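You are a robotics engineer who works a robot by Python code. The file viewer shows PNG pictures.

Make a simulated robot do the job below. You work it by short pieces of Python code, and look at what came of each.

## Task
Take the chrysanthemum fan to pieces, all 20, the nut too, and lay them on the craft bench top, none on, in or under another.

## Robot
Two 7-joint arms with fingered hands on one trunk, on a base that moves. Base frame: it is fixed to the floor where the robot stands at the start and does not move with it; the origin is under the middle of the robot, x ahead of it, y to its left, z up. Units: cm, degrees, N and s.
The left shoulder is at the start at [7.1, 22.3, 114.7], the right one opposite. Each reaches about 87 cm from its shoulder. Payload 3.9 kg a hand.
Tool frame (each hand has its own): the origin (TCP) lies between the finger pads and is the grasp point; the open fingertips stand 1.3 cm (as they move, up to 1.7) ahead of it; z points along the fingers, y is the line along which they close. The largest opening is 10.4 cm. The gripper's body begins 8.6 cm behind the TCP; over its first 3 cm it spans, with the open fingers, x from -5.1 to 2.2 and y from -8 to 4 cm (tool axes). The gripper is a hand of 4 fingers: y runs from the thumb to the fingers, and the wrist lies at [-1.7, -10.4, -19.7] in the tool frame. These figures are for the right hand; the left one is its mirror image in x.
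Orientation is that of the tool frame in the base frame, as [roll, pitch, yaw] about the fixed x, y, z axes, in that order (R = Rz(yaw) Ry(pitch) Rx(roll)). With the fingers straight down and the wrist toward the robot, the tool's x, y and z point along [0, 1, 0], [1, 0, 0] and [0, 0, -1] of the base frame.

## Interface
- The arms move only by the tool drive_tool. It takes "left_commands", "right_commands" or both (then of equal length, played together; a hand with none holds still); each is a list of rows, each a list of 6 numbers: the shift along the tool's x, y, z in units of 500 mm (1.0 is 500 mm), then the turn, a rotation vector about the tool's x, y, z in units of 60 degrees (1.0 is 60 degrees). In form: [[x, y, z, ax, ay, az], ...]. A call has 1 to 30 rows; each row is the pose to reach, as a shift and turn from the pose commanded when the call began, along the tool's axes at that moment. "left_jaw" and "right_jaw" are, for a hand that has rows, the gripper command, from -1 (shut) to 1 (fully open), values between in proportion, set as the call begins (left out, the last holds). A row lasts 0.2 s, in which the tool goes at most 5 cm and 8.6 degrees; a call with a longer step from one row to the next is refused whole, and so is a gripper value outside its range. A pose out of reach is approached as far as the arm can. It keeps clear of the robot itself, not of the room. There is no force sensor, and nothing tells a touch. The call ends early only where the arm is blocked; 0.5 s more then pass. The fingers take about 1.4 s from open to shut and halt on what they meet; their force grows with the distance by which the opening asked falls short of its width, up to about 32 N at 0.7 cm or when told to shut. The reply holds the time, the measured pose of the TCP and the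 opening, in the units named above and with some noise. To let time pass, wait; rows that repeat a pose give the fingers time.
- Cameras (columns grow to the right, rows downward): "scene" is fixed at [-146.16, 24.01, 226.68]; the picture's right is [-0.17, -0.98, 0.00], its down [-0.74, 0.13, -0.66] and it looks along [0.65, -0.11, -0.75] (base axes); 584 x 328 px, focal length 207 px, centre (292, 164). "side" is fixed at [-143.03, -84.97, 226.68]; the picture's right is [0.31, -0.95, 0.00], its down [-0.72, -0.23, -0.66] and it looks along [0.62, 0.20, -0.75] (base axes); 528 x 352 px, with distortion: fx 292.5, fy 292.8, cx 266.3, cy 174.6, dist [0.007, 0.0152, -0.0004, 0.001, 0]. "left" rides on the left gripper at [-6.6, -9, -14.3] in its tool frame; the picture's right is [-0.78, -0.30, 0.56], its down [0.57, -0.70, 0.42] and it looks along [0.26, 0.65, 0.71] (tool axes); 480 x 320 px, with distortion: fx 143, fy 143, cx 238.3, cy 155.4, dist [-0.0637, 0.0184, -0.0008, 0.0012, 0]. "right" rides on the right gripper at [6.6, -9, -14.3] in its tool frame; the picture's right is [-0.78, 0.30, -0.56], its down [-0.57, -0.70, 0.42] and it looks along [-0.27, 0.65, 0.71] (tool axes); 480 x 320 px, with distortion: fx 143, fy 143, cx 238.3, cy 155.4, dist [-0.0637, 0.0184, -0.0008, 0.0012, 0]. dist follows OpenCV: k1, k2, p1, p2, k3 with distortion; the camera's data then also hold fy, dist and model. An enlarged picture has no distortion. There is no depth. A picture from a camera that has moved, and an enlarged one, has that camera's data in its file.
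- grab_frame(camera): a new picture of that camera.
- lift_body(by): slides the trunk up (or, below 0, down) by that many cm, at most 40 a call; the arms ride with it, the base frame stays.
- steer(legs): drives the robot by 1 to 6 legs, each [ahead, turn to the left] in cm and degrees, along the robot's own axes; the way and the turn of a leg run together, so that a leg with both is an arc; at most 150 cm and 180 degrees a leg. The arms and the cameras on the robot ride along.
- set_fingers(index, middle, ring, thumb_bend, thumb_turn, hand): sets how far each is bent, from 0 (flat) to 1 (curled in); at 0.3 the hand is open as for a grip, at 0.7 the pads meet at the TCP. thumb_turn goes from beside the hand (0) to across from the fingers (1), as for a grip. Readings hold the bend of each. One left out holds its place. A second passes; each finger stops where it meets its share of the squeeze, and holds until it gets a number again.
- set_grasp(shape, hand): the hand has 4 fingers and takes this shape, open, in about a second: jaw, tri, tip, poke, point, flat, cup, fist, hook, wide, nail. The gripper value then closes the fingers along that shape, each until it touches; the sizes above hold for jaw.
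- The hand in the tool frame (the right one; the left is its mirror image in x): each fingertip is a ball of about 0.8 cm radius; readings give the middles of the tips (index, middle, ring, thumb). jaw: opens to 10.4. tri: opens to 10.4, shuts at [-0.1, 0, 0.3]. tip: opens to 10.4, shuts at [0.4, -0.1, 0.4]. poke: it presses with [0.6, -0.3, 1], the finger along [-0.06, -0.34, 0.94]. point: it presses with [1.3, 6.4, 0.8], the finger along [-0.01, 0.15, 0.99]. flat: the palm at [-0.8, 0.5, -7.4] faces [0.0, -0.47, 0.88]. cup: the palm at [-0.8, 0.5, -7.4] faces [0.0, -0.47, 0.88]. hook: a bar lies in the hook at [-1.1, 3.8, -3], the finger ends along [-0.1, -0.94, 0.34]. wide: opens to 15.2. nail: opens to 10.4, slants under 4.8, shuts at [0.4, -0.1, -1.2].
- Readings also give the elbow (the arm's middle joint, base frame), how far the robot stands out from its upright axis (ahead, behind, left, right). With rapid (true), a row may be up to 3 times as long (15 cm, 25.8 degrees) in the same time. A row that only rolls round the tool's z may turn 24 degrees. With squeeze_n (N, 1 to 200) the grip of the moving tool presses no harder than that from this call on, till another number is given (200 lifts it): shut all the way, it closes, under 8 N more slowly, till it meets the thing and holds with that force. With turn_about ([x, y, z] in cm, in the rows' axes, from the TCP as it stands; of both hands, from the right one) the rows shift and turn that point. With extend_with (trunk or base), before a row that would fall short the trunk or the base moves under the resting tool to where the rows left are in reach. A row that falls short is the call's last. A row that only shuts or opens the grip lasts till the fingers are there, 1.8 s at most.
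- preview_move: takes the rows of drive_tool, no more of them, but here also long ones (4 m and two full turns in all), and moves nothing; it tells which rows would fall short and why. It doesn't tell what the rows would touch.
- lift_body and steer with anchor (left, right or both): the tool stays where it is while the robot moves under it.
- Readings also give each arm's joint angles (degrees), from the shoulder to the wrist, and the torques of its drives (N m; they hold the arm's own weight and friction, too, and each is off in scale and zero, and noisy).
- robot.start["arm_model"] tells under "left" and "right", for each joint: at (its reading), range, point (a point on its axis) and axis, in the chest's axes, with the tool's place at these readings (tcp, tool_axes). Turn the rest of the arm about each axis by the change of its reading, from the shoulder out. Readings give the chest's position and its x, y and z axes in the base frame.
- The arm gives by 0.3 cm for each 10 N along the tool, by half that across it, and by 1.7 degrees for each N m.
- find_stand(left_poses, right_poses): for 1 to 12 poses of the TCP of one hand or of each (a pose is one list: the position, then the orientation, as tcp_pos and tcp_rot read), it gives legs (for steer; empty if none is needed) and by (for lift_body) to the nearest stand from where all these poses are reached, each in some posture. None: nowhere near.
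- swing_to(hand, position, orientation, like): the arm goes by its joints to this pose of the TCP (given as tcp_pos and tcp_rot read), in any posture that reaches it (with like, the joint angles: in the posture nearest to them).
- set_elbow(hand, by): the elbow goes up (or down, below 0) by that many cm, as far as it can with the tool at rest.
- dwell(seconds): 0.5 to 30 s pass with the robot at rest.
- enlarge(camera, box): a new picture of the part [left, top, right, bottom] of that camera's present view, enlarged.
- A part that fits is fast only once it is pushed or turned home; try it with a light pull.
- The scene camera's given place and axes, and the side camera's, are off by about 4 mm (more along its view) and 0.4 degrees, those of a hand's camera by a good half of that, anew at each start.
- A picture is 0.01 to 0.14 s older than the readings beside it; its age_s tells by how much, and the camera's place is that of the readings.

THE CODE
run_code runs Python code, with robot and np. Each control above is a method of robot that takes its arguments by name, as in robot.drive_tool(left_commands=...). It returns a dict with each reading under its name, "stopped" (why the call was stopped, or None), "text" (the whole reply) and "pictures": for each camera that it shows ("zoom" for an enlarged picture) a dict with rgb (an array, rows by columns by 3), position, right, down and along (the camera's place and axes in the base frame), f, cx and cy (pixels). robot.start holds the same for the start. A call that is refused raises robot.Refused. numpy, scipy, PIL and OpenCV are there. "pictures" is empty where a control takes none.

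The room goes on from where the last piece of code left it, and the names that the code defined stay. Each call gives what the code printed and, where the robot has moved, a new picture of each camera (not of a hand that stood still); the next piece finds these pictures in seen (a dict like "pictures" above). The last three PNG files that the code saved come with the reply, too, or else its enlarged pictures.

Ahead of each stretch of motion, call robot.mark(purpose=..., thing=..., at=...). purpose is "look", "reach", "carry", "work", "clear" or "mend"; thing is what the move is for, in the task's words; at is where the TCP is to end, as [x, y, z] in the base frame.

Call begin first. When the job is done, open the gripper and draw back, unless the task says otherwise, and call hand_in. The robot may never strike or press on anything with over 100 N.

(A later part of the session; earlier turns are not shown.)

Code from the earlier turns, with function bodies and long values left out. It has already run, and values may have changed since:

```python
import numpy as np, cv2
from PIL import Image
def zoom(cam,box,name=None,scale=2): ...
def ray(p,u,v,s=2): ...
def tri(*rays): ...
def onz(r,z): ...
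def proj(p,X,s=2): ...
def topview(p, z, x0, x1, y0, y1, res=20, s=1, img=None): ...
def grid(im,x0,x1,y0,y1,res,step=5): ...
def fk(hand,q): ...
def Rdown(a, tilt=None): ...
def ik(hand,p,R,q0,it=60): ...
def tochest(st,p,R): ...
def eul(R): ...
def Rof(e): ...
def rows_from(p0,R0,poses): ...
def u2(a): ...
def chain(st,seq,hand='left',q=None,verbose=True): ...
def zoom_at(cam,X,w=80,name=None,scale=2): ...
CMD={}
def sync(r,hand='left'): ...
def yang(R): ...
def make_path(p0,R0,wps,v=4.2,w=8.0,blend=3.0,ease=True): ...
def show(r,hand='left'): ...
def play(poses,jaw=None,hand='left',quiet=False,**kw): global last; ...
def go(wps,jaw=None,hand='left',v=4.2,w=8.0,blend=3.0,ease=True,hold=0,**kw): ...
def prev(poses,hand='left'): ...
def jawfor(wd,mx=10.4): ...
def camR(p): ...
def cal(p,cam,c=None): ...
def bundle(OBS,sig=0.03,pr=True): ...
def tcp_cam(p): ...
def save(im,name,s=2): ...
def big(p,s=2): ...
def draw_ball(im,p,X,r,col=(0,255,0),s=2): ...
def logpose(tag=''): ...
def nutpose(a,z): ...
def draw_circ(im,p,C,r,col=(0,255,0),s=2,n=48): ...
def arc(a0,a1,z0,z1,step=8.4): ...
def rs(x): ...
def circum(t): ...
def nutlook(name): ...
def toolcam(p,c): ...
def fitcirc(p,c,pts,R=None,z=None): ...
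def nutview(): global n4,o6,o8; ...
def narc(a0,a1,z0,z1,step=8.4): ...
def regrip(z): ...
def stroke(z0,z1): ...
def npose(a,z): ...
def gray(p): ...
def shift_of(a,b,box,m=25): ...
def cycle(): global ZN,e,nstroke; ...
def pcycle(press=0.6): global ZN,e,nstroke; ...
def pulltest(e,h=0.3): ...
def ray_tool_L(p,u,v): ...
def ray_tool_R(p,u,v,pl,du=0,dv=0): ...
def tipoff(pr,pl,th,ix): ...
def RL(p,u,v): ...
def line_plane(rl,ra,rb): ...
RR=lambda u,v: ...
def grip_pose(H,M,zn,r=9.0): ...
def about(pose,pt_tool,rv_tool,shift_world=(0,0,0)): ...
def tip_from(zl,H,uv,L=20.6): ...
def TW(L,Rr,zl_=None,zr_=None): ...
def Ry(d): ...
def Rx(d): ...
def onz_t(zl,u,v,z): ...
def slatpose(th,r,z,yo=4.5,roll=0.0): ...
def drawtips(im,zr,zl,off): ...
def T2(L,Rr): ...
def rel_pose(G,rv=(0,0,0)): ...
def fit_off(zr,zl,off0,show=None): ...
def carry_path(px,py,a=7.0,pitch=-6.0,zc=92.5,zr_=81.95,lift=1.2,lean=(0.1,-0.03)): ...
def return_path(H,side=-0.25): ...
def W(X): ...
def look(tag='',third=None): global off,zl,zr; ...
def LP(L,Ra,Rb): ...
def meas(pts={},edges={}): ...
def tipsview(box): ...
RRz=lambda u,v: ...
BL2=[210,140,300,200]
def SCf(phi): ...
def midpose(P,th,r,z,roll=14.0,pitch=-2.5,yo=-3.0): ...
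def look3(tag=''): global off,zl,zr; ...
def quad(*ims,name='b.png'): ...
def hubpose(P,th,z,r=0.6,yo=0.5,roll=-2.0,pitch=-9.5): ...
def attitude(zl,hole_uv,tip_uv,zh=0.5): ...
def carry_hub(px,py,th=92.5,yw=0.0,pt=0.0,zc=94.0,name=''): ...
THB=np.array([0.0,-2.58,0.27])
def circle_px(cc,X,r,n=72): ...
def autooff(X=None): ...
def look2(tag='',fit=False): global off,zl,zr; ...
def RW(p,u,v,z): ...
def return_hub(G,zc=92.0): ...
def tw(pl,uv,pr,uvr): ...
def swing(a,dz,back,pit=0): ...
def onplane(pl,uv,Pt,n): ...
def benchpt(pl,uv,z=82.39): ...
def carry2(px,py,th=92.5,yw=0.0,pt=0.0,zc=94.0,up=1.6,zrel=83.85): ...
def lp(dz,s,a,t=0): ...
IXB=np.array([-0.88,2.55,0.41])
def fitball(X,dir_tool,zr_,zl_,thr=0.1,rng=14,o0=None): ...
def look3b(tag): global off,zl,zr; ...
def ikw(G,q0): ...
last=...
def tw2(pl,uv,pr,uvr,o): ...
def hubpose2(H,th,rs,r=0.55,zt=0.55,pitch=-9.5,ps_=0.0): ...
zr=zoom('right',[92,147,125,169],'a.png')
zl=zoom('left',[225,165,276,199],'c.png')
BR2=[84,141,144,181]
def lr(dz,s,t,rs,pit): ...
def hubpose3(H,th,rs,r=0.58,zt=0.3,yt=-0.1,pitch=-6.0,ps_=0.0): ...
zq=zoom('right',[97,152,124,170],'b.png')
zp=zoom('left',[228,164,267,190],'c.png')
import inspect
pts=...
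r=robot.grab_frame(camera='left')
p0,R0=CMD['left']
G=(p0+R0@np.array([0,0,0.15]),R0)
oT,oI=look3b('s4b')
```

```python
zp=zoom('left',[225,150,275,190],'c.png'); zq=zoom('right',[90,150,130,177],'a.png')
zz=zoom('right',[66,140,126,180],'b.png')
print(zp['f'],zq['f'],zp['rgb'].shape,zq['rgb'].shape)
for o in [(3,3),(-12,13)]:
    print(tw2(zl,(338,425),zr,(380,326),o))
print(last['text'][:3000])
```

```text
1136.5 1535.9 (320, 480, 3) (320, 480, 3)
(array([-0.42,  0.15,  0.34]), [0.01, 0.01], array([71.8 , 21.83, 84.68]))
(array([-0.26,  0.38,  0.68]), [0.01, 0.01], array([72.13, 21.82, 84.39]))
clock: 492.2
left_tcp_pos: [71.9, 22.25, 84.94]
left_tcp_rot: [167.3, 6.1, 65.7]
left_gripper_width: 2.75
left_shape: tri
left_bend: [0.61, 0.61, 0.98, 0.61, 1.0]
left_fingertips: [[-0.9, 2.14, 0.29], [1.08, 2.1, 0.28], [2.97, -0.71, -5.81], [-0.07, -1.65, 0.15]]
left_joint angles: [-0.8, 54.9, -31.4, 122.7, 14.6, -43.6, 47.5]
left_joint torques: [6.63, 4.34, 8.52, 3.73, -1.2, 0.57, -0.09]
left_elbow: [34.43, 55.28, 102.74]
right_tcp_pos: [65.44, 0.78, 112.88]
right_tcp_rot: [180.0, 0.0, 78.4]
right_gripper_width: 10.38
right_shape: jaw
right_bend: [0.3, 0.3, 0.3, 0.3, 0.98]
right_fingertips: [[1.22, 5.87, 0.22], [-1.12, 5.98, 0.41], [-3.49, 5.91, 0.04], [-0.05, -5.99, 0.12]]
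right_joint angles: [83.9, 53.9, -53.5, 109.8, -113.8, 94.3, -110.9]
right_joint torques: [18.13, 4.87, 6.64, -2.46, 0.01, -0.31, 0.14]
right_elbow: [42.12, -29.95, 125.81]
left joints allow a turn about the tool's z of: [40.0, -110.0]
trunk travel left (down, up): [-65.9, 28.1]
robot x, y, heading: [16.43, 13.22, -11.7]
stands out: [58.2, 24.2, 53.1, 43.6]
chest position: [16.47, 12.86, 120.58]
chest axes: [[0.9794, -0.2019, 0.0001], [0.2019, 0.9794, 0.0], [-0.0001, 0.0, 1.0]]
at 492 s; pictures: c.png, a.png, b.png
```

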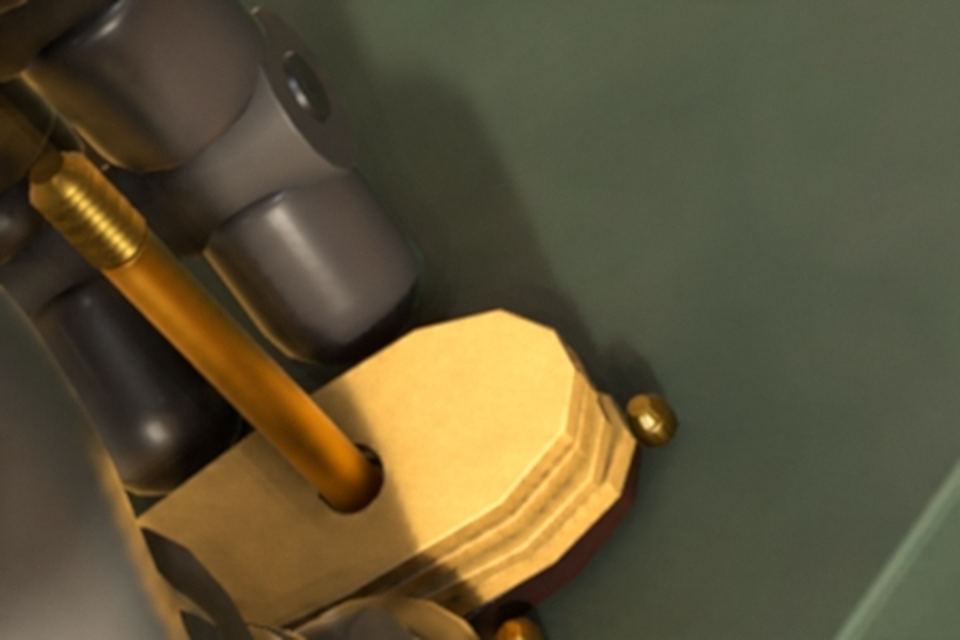

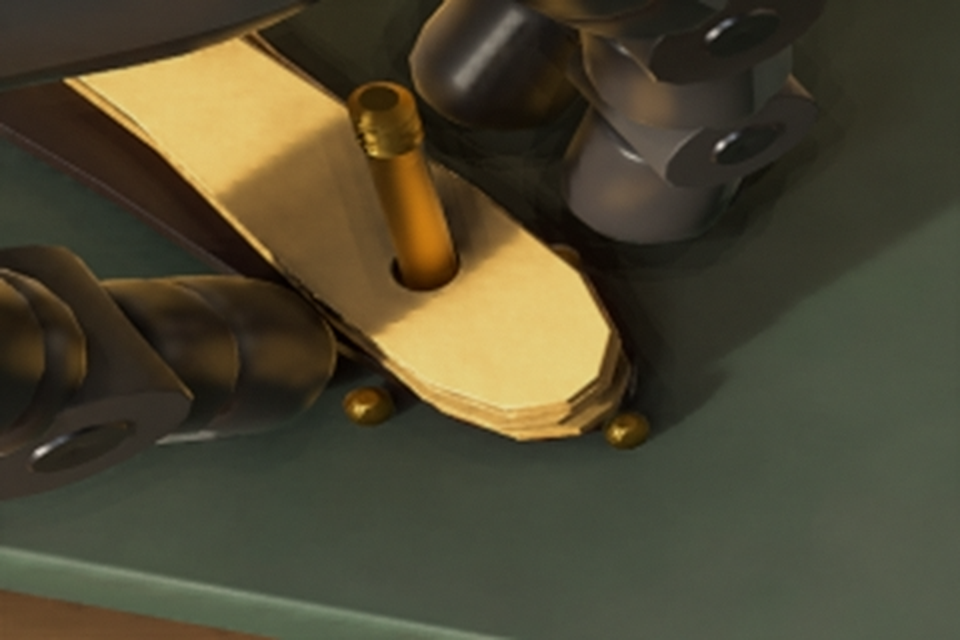

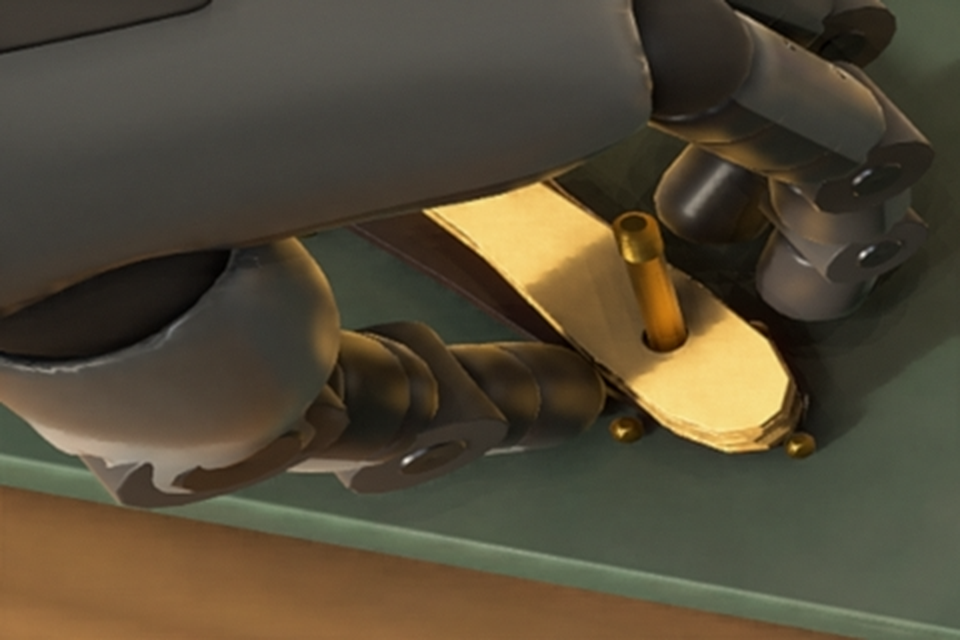

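```python
IX2=np.array([-0.88,2.12,0.33]); TH2=np.array([-0.05,-1.65,0.15])
fi=fitball(IX2,[0,-0.8,0.5],zr,zl,0.3,o0=np.array([-3.,5.])); ft=fitball(TH2,[-0.25,0.7,0.4],zr,zl,0.3,o0=np.array([-3.,5.])); print(fi,ft)
im=np.array(Image.fromarray(zr['rgb']).resize((960,640),Image.LANCZOS)); pc,Rc=tcp_cam(zl)
for X,o in ((TH2,ft[1]),(IX2,fi[1])):
    cc=dict(cal(zr,'right')); cc['cx']+=o[0]/2; cc['cy']+=o[1]/2; draw_ball(im,cc,pc+Rc@X,0.8)
Image.fromarray(im).save('a.png')
for o in (fi[1],ft[1]):
    print(o)
    for k,(a,b) in {'hole':((350,478),(424,268)),'L1':((570,437),(420,392)),'L2':((575,372),(505,412)),'R1':((555,332),(600,392)),'R2':((500,311),(613,333)),'R3':((412,328),(577,268)),'pinB':((652,418),(628,430))}.items():
        print(k,tw2(zp,a,zq,b,o))
```

```text
(np.float64(18.316463317054048), array([11., -3.])) (np.float64(12.805157723830462), array([11., -4.]))
[11. -3.]
hole (array([-0.5 ,  0.07,  0.17]), [0.01, 0.01], array([71.67, 21.81, 84.84]))
L1 (array([-2.16, -0.83, -0.32]), [0.28, 0.28], array([70.11, 20.74, 85.29]))
L2 (array([-2.58, -0.44, -0.21]), [0.07, 0.07], array([70.31, 20.19, 85.31]))
R1 (array([-2.54,  0.26,  0.39]), [0.07, 0.07], array([71.05, 19.85, 84.88]))
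R2 (array([-2.14,  0.74,  0.4 ]), [0.01, 0.01], array([71.64, 20.03, 84.93]))
R3 (array([-1.42,  0.98,  0.23]), [0.03, 0.03], array([72.12, 20.62, 85.07]))
pinB (array([-2.45,  0.07,  1.9 ]), [0.01, 0.01], array([71.15, 19.73, 83.36]))
[11. -4.]
hole (array([-0.52,  0.06,  0.16]), [0.0, 0.0], array([71.65, 21.8 , 84.85]))
L1 (array([-2.17, -0.84, -0.32]), [0.27, 0.27], array([70.09, 20.73, 85.29]))
L2 (array([-2.58, -0.45, -0.21]), [0.07, 0.07], array([70.3 , 20.19, 85.31]))
R1 (array([-2.55,  0.25,  0.39]), [0.08, 0.08], array([71.03, 19.85, 84.88]))
R2 (array([-2.15,  0.73,  0.39]), [0.01, 0.01], array([71.63, 20.03, 84.94]))
R3 (array([-1.43,  0.97,  0.23]), [0.02, 0.02], array([72.11, 20.62, 85.07]))
pinB (array([-2.46,  0.06,  1.9 ]), [0.01, 0.01], array([71.14, 19.73, 83.36]))
at 492 s; pictures: a.png
```

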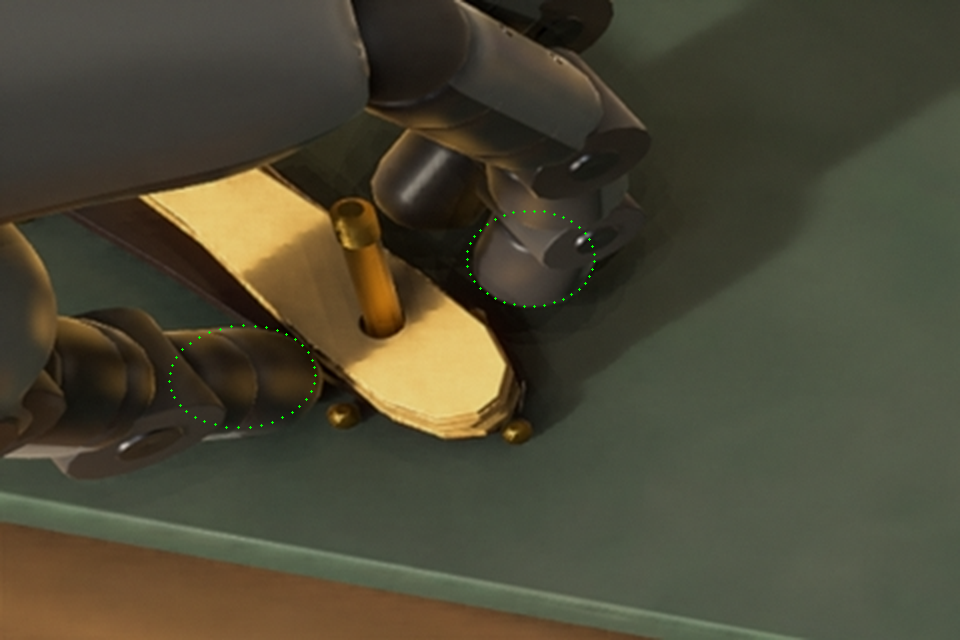

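```python
p0,R0=CMD['left']
G=(p0+R0@np.array([0,0.05,-0.08]),R0)
robot.mark(purpose='reach',thing='slat 4',at=[float(v) for v in G[0]])
play([G],jaw=-1,squeeze_n=6)
logpose('closed')
zr=zoom('right',BR2,'a.png'); zl=zoom('left',BL2,'c.png'); zl2=zoom('left',[130,150,310,270],'b.png')
```

```text
t 493.4 stop None pos [71.84, 22.28, 85.04] rot [167.3, 6.1, 65.7] w 1.34 tips [[-0.88, 1.4, 0.45], [1.05, 1.41, 0.4], [3.01, -0.64, -5.59], [0.0, -1.51, 0.26]] q [-0.7, 55.1, -31.3, 122.7, 14.8, -43.7, 47.4] cz 120.67
closed cmd [71.81 22.32 85.03] read-cmd [ 0.03 -0.04  0.01] cam-cmd [0.09 0.06 0.03] rot [-0.2  -0.05  0.06]
at 493 s; pictures: scene, left, side, a.png, c.png, b.png
```

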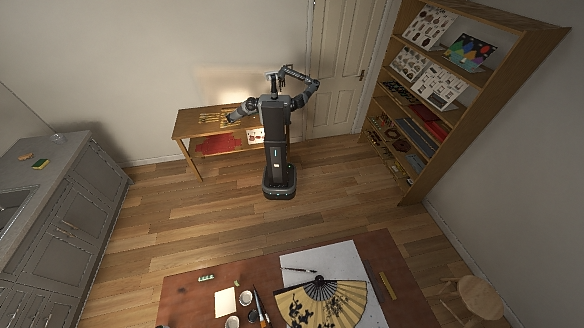

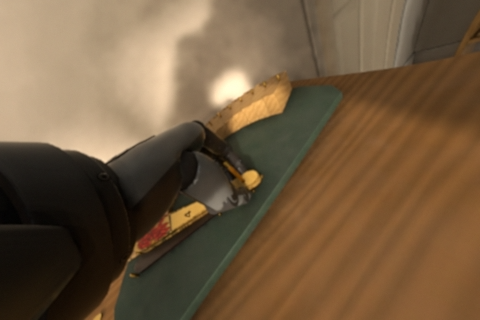

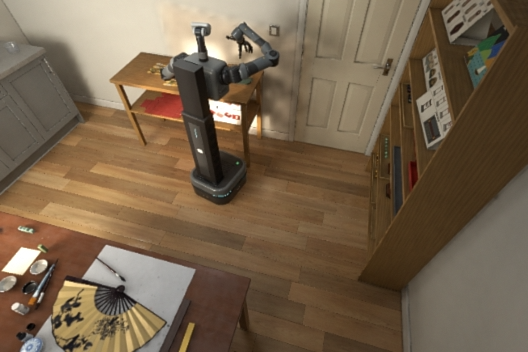

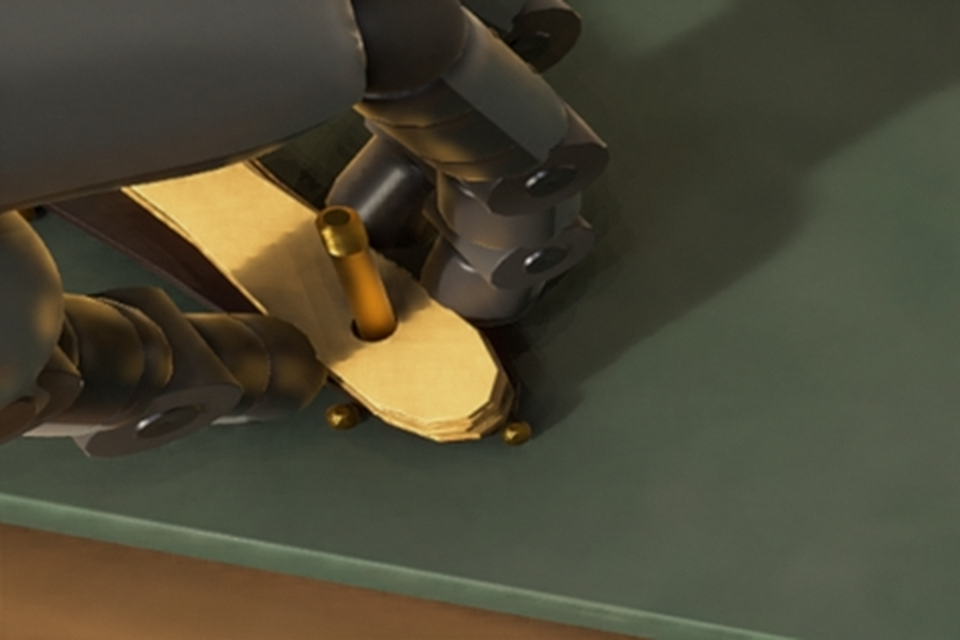

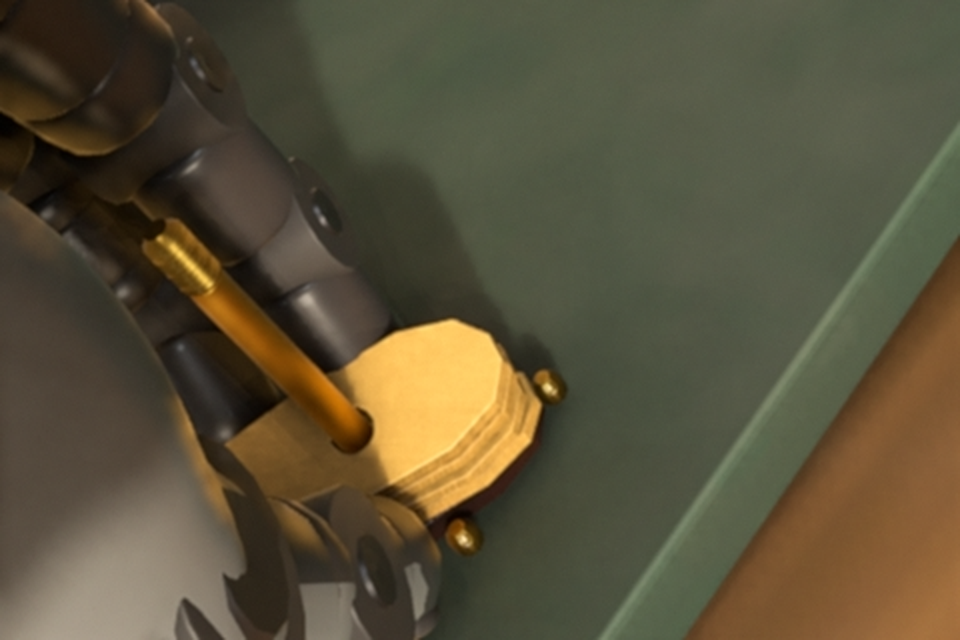

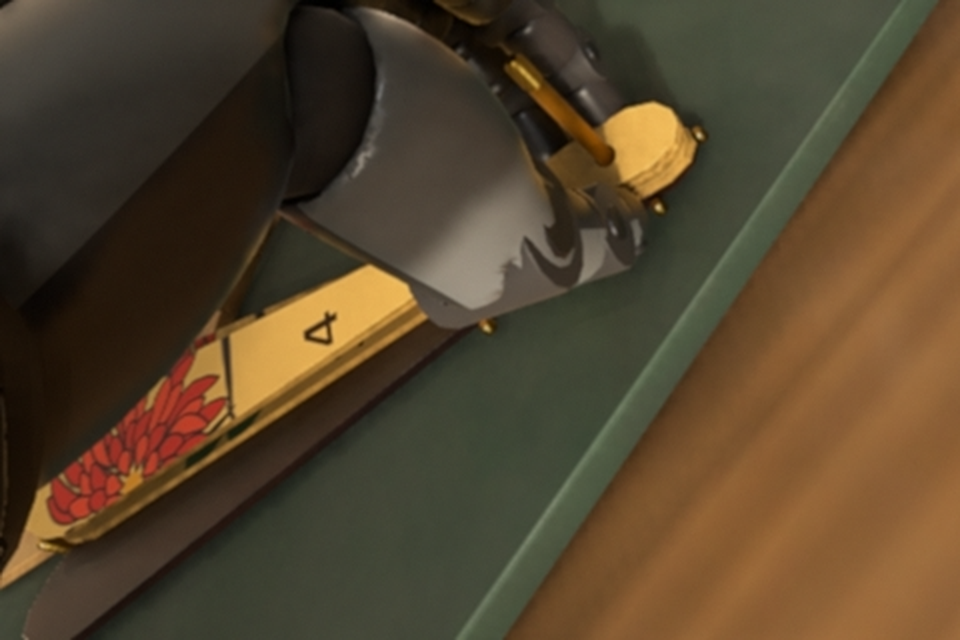

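```python
th=67; e=np.r_[u2(th),0]; ey=np.r_[u2(th-90),0]
g0=CMD['left']; HP2=np.array([-0.55,-0.05,0.3]); H0=g0[0]+g0[1]@HP2
def lr(dz,s,t,rs,pit):
    R=Rdown(th-90)@Rx(rs)@Ry(pit)@Rx(-2); return (H0+e*s+ey*t+[0,0,dz]-R@HP2,R)
print(H0, np.abs(lr(0,0,0,-10.5,-6)[0]-g0[0]).max(), np.abs(lr(0,0,0,-10.5,-6)[1]-g0[1]).max())
ps=[lr(0.2,-0.01,0.04,-10,-5),lr(0.4,-0.02,0.07,-9,-3.5),lr(0.6,-0.03,0.09,-8,-2)]
robot.mark(purpose='carry',thing='slat 4',at=[float(v) for v in ps[-1][0]])
play(ps)
logpose('l')
zr=zoom('right',BR2,'a.png'); zl=zoom('left',BL2,'c.png'); zl2=zoom('left',[130,150,310,270],'b.png')
```

```text
[71.59322286 21.78680428 84.78057792] 0.0 2.220446049250313e-16
t 494.5 stop None pos [71.85, 22.24, 85.51] rot [169.6, 1.9, 67.0] w 1.19 tips [[-0.81, 1.37, 0.4], [1.1, 1.32, 0.27], [3.0, -0.44, -6.41], [0.02, -1.42, 0.15]] q [2.4, 54.8, -33.2, 124.0, 13.5, -51.1, 47.6] cz 120.68
l cmd [71.88 22.24 85.67] read-cmd [-0.03  0.   -0.16] cam-cmd [0.06 0.11 0.07] rot [-0.06 -0.25  0.32]
at 494 s; pictures: scene, left, side, a.png, c.png, b.png
```

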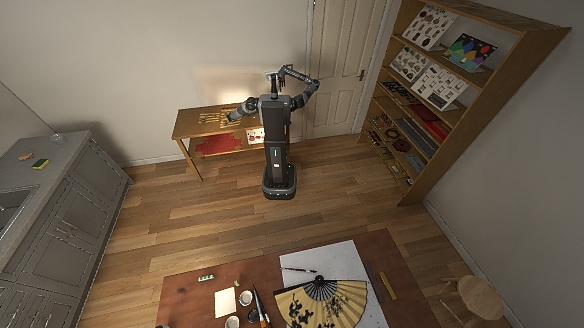

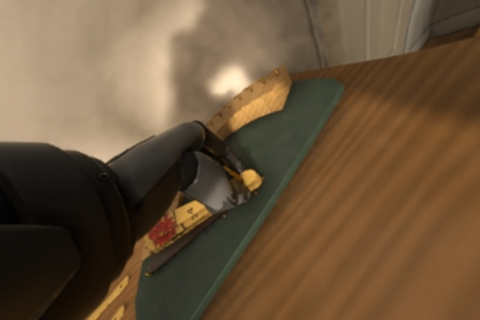

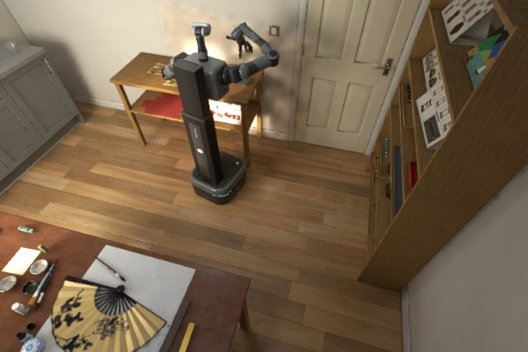

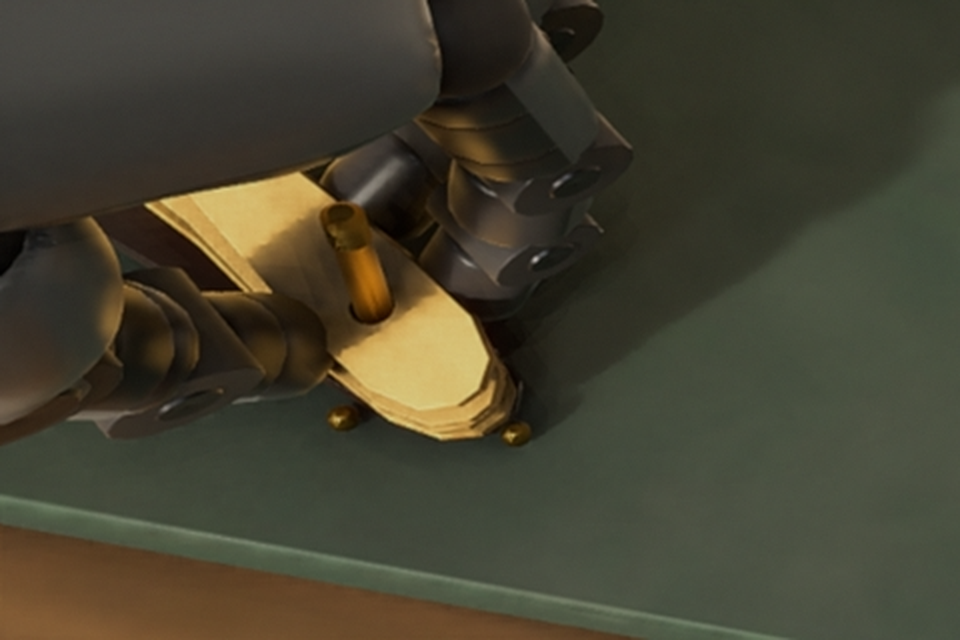

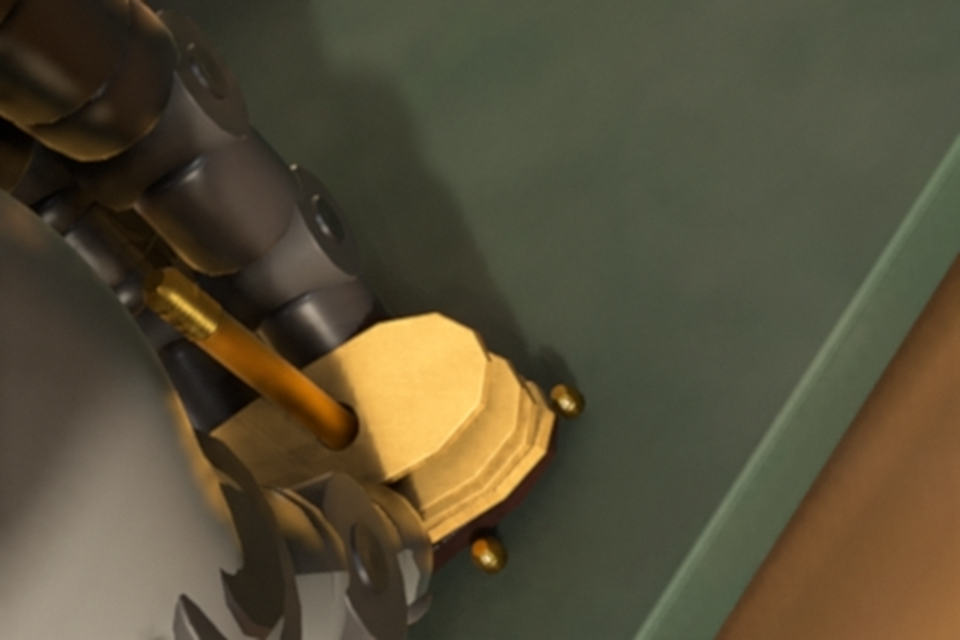

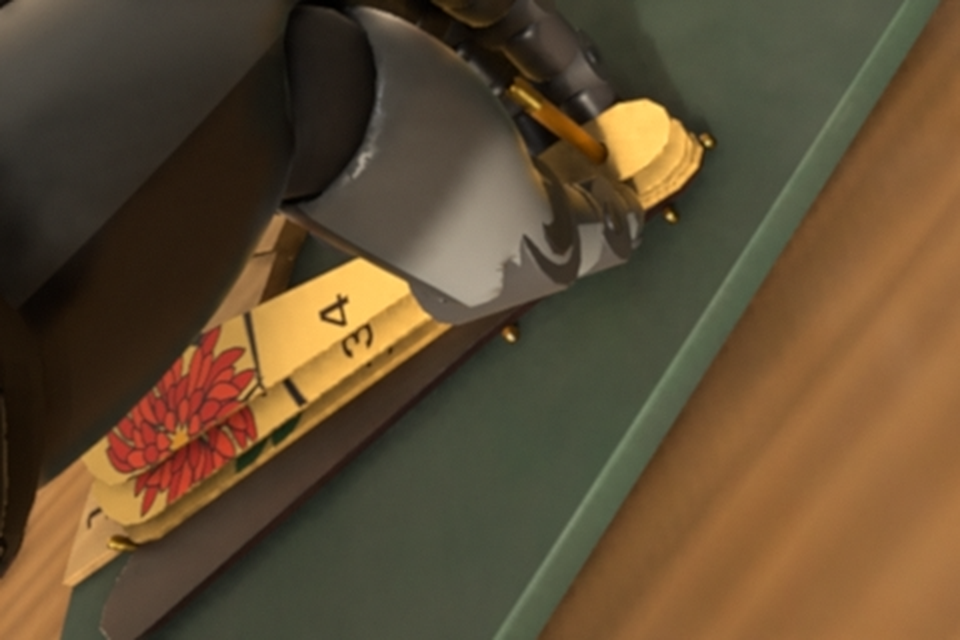

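```python
zp=zoom('left',[228,160,273,190],'c.png'); zq=zoom('right',[96,152,126,172],'a.png')
tp=np.array(last['left_fingertips'])
fi=fitball(tp[0],[0,-0.3,0.8],zr,zl,0.3,o0=np.array([0.,3.])); ft=fitball(tp[3],[-0.25,0.7,0.4],zr,zl,0.0,o0=np.array([0.,3.])); print(fi,ft)
im=np.array(Image.fromarray(zr['rgb']).resize((960,640),Image.LANCZOS)); pc,Rc=tcp_cam(zl)
for X,o in ((tp[3],ft[1]),(tp[0],fi[1])):
    cc=dict(cal(zr,'right')); cc['cx']+=o[0]/2; cc['cy']+=o[1]/2; draw_ball(im,cc,pc+Rc@X,0.8)
Image.fromarray(im).save('b.png')
```

```text
(np.float64(15.447094030451476), array([  5., -11.])) (np.float64(19.151083764994954), array([10.,  3.]))
at 494 s; pictures: c.png, a.png, b.png
```

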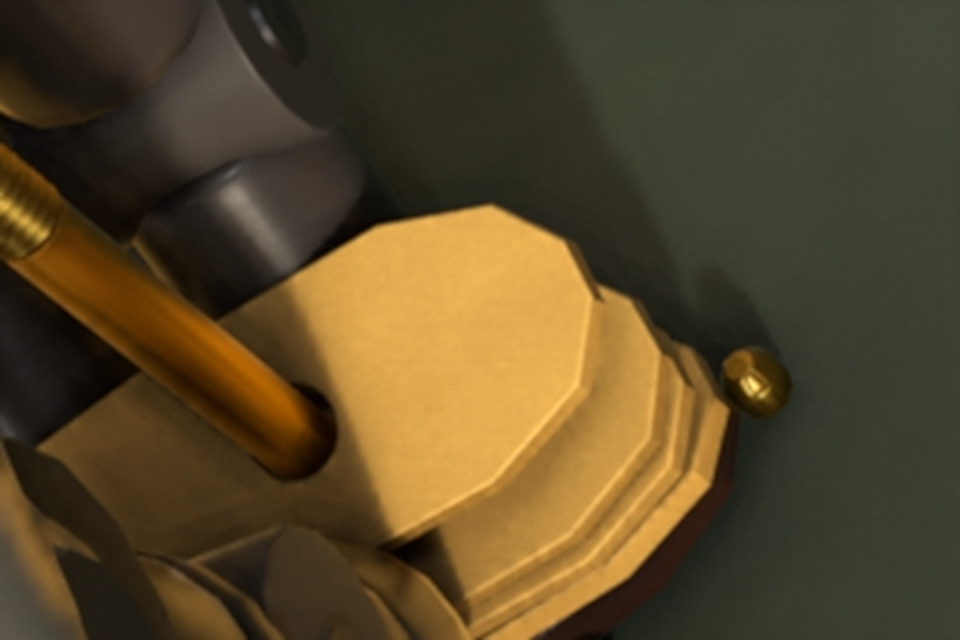

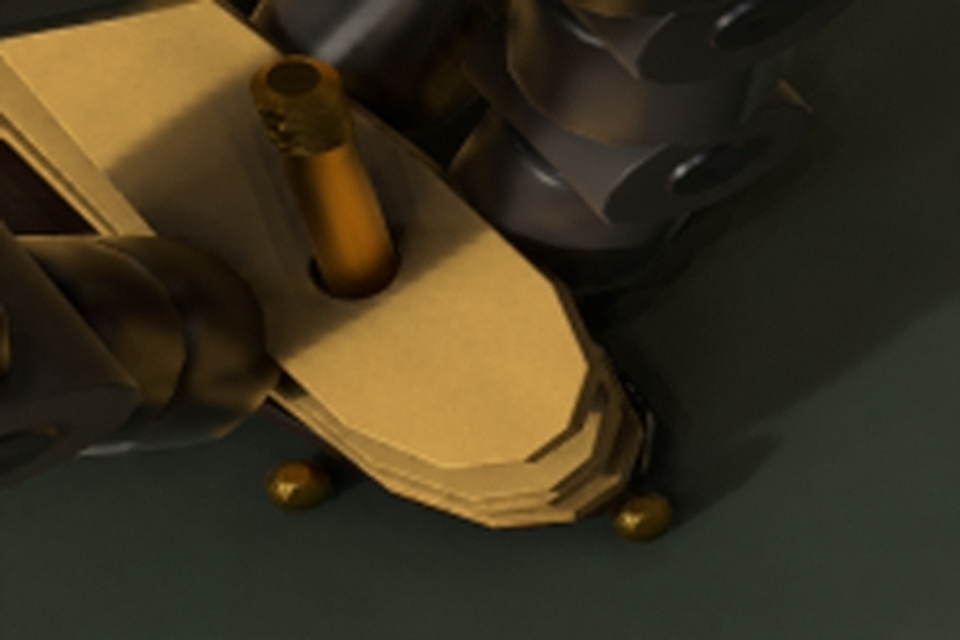

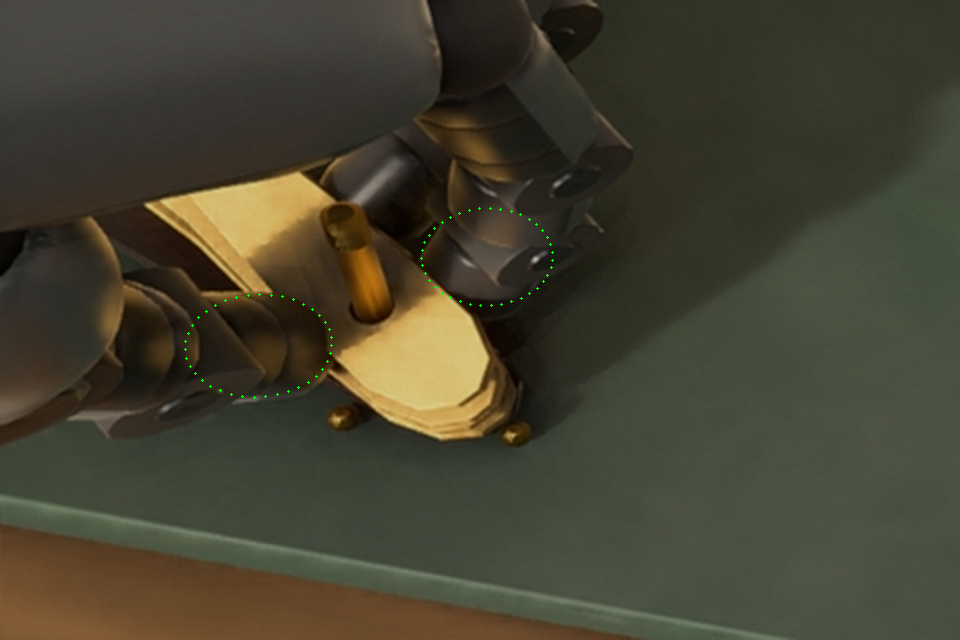

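```python
o=(9,0)
P4={}
for k,(a,b) in {'hole':((287,430),(354,262)),'L1':((490,488),(340,425)),'L2':((580,386),(440,467)),'L3':((591,298),(525,462)),'R1':((567,239),(569,428)),'R2':((493,205),(587,371)),'R3':((378,225),(548,277)),'pinB':((756,381),(642,517))}.items():
    X,er,Wd=tw2(zp,a,zq,b,o); P4[k]=X; print(k,X,er,Wd)
def planefit(P):
    A=np.array([v for k,v in P.items() if not k.startswith('pin')]); c=np.linalg.lstsq(np.c_[A[:,0],A[:,1],np.ones(len(A))],A[:,2],rcond=None)[0]
    print('z = %.3f x + %.3f y + %.3f'%tuple(c),' pitch',np.degrees(np.arctan(c[0])).round(1),' roll',np.degrees(np.arctan(c[1])).round(1)); return c
c=planefit(P4)
```

```text
hole [-0.54 -0.09 -0.11] [0.02, 0.02] [71.57 21.79 85.78]
L1 [-1.46 -0.98  0.14] [0.02, 0.02] [70.44 21.26 85.41]
L2 [-2.19 -0.78  0.09] [0.03, 0.03] [70.32 20.52 85.52]
L3 [-2.51 -0.38  0.04] [0.0, 0.0] [70.55 20.08 85.65]
R1 [-2.54 -0.02 -0.05] [0.02, 0.02] [70.85 19.92 85.8 ]
R2 [-2.28  0.36 -0.18] [0.01, 0.01] [71.28 20.03 85.98]
R3 [-1.55  0.67 -0.23] [0.06, 0.06] [71.84 20.58 86.06]
pinB [-2.58 -0.16  2.25] [0.02, 0.02] [71.05 19.71 83.51]
z = -0.030 x + -0.231 y + -0.140  pitch -1.7  roll -13.0
at 494 s; pictures: none, as the robot has not moved
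```

```python
for o in [(9,0),(3,3),(0,8)]:
    print(o)
    print(' top',tw2(zl,(160,290),zr,(342,212),o))
    print(' hole',tw2(zp,(287,430),zq,(354,262),o))
    print(' pinB',tw2(zp,(756,381),zq,(642,517),o))
    print(' pinC',tw2(zl,(488,552),zq,(298,485),o))
    print(' s3 L2',tw2(zp,(650,438),zq,(470,497),o), ' s3 L3',tw2(zp,(661,353),zq,(550,490),o))
    print(' s3 L1',tw2(zp,(563,540),zq,(372,460),o), ' s3 R1',tw2(zp,(633,300),zq,(592,458),o))
```

```text
(9, 0)
 top (array([-0.52,  0.54, -3.14]), [0.02, 0.02], array([71.71, 21.87, 88.87]))
 hole (array([-0.54, -0.09, -0.11]), [0.02, 0.02], array([71.57, 21.79, 85.78]))
 pinB (array([-2.58, -0.16,  2.25]), [0.02, 0.02], array([71.05, 19.71, 83.51]))
 pinC (array([-0.97, -1.51,  1.85]), [0.03, 0.03], array([70.4 , 21.74, 83.62]))
 s3 L2 (array([-2.18, -0.81,  0.94]), [0.03, 0.03], array([70.42, 20.46, 84.68]))  s3 L3 (array([-2.49, -0.42,  0.88]), [0.01, 0.01], array([70.65, 20.03, 84.81]))
 s3 L1 (array([-1.45, -1.04,  1.  ]), [0.01, 0.01], array([70.51, 21.21, 84.55]))  s3 R1 (array([-2.5 , -0.07,  0.81]), [0.02, 0.02], array([70.95, 19.89, 84.94]))
(3, 3)
 top (array([-0.48,  0.62, -3.04]), [0.02, 0.02], array([71.81, 21.86, 88.78]))
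 hole (array([-0.48, -0.01,  0.03]), [0.02, 0.02], array([71.69, 21.8 , 85.65]))
 pinB (array([-2.54, -0.07,  2.41]), [0.02, 0.02], array([71.17, 19.69, 83.37]))
 pinC (array([-0.91, -1.43,  2.01]), [0.03, 0.03], array([70.52, 21.75, 83.47]))
 s3 L2 (array([-2.14, -0.73,  1.09]), [0.03, 0.03], array([70.54, 20.45, 84.54]))  s3 L3 (array([-2.45, -0.34,  1.03]), [0.02, 0.02], array([70.76, 20.02, 84.68]))
 s3 L1 (array([-1.4 , -0.96,  1.15]), [0.01, 0.01], array([70.63, 21.21, 84.42]))  s3 R1 (array([-2.46,  0.01,  0.95]), [0.02, 0.02], array([71.06, 19.88, 84.82]))
(0, 8)
 top (array([-0.41,  0.7 , -2.96]), [0.03, 0.03], array([71.92, 21.89, 88.71]))
 hole (array([-0.41,  0.07,  0.14]), [0.04, 0.04], array([71.81, 21.82, 85.55]))
 pinB (array([-2.48,  0.  ,  2.53]), [0.05, 0.05], array([71.27, 19.71, 83.26]))
 pinC (array([-0.84, -1.36,  2.15]), [0.05, 0.05], array([70.63, 21.78, 83.34]))
 s3 L2 (array([-2.08, -0.66,  1.2 ]), [0.06, 0.06], array([70.64, 20.46, 84.44]))  s3 L3 (array([-2.39, -0.27,  1.14]), [0.04, 0.04], array([70.86, 20.04, 84.58]))
 s3 L1 (array([-1.33, -0.89,  1.28]), [0.03, 0.03], array([70.74, 21.23, 84.3 ]))  s3 R1 (array([-2.4 ,  0.09,  1.06]), [0.04, 0.04], array([71.17, 19.9 , 84.72]))
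at 494 s; pictures: none, as the robot has not moved
```

```python
g0=CMD['left']; HP2=np.array([-0.54,-0.09,0.0]); H0=g0[0]+g0[1]@HP2
ps=[lr(0.1,0,0.0,-5.5,-1.3),lr(0.3,-0.01,0.0,-2.5,-0.6),lr(0.5,-0.02,0.0,0,0)]
robot.mark(purpose='carry',thing='slat 4',at=[float(v) for v in ps[-1][0]])
play(ps)
logpose('l')
zr=zoom('right',BR2,'a.png'); zl=zoom('left',BL2,'c.png'); zl2=zoom('left',[130,150,310,270],'b.png')
```

```text
t 495.6 stop None pos [71.92, 22.21, 86.22] rot [178.1, 0.0, 67.1] w 1.16 tips [[-0.81, 1.37, 0.4], [1.1, 1.32, 0.27], [3.0, -0.49, -6.4], [-0.02, -1.25, 0.19]] q [10.8, 56.9, -35.9, 123.8, 24.0, -61.5, 45.7] cz 120.67
l cmd [71.87 22.22 86.17] read-cmd [ 0.05 -0.01  0.05] cam-cmd [ 0.1  -0.06  0.06] rot [0.06 0.11 0.03]
at 496 s; pictures: scene, left, side, a.png, c.png, b.png
```

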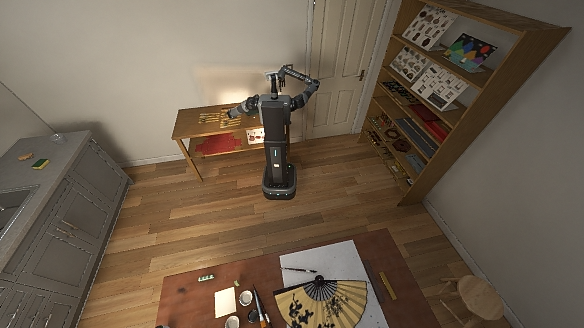

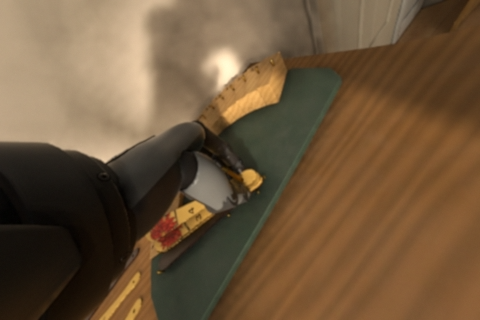

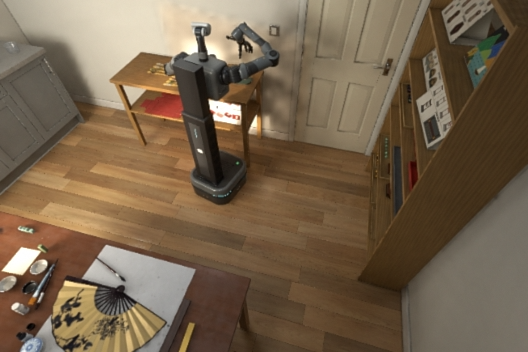

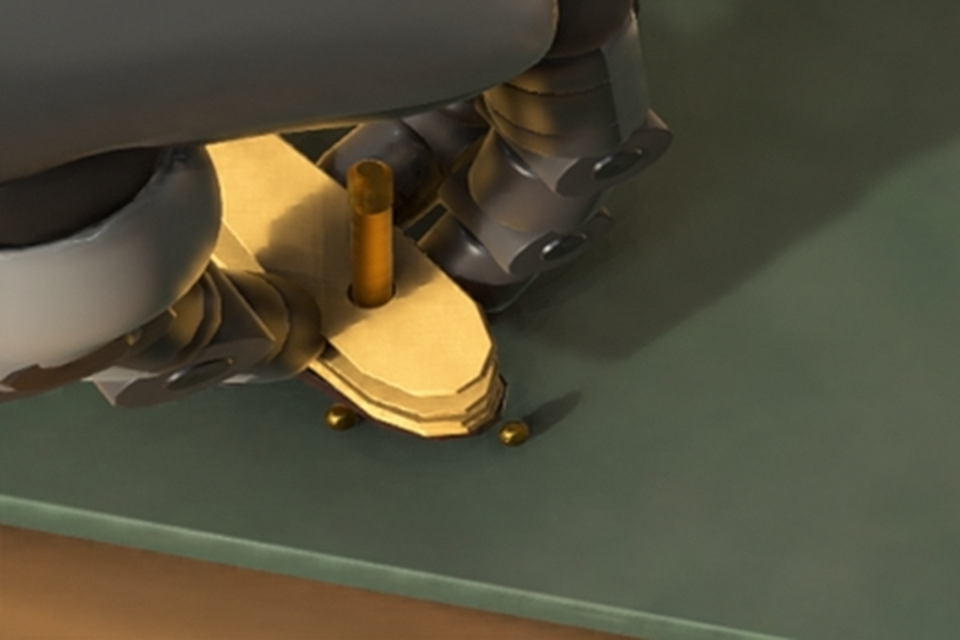

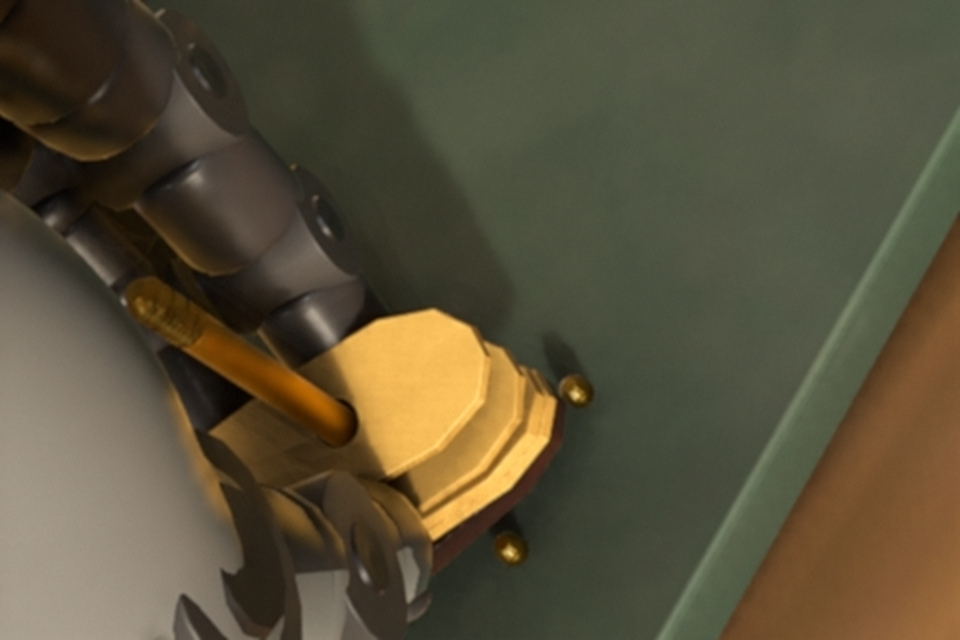

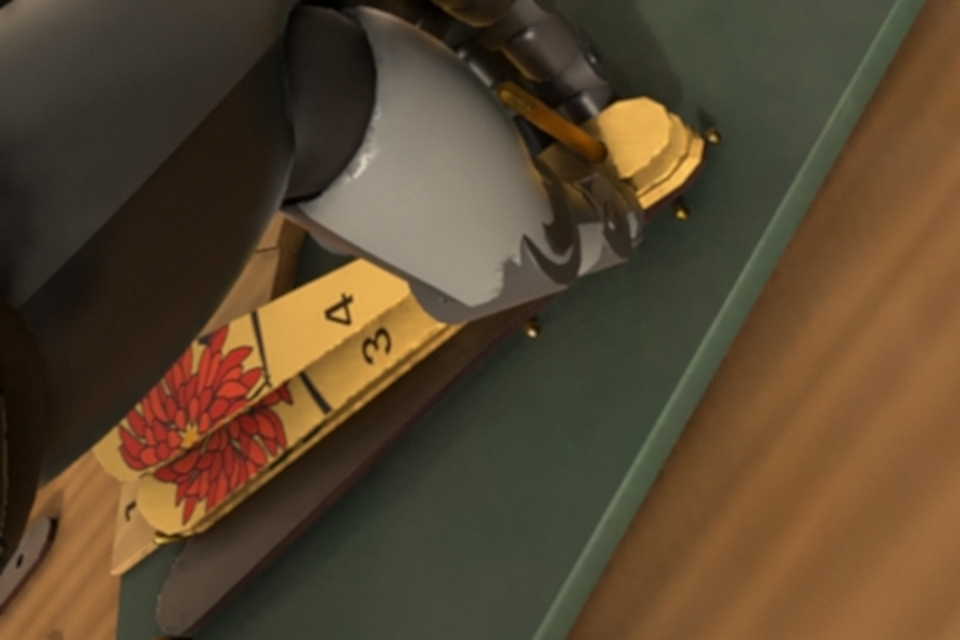

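```python
zp=zoom('left',[228,160,273,190],'c.png'); zq=zoom('right',[96,150,129,172],'a.png')
zz=zoom('right',[40,100,160,180],'b.png')
for o in [(9,0),(3,3),(0,8)]:
    print(o)
    print(' top',tw2(zl,(142,295),zr,(370,170),o))
    print(' hole',tw2(zl,(333,423),zr,(372,293),o))
    print(' pinB',tw2(zl,(576,389),zr,(514,433),o))
    print(' pinC',tw2(zl,(510,547),zr,(340,418),o))
```

```text
(9, 0)
 top (array([-0.27,  0.53, -3.27]), [0.11, 0.11], array([72.15, 21.81, 89.46]))
 hole (array([-0.58, -0.19, -0.32]), [0.06, 0.06], array([71.46, 21.77, 86.48]))
 pinB (array([-2.67, -0.01,  2.35]), [0.07, 0.07], array([70.9 , 19.74, 83.82]))
 pinC (array([-1.07, -1.41,  2.23]), [0.08, 0.08], array([70.23, 21.76, 83.89]))
(3, 3)
 top (array([-0.21,  0.63, -3.15]), [0.11, 0.11], array([72.27, 21.83, 89.34]))
 hole (array([-0.51, -0.08, -0.15]), [0.05, 0.05], array([71.6 , 21.79, 86.32]))
 pinB (array([-2.62,  0.1 ,  2.56]), [0.08, 0.08], array([71.02, 19.74, 83.62]))
 pinC (array([-0.99, -1.3 ,  2.46]), [0.08, 0.08], array([70.37, 21.78, 83.67]))
(0, 8)
 top (array([-0.14,  0.73, -3.05]), [0.12, 0.12], array([72.39, 21.85, 89.25]))
 hole (array([-0.43,  0.02,  0.  ]), [0.07, 0.07], array([71.72, 21.82, 86.17]))
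 pinB (array([-2.55,  0.2 ,  2.7 ]), [0.11, 0.11], array([71.15, 19.76, 83.48]))
 pinC (array([-0.9 , -1.2 ,  2.65]), [0.11, 0.11], array([70.5 , 21.83, 83.48]))
at 496 s; pictures: c.png, a.png, b.png
```

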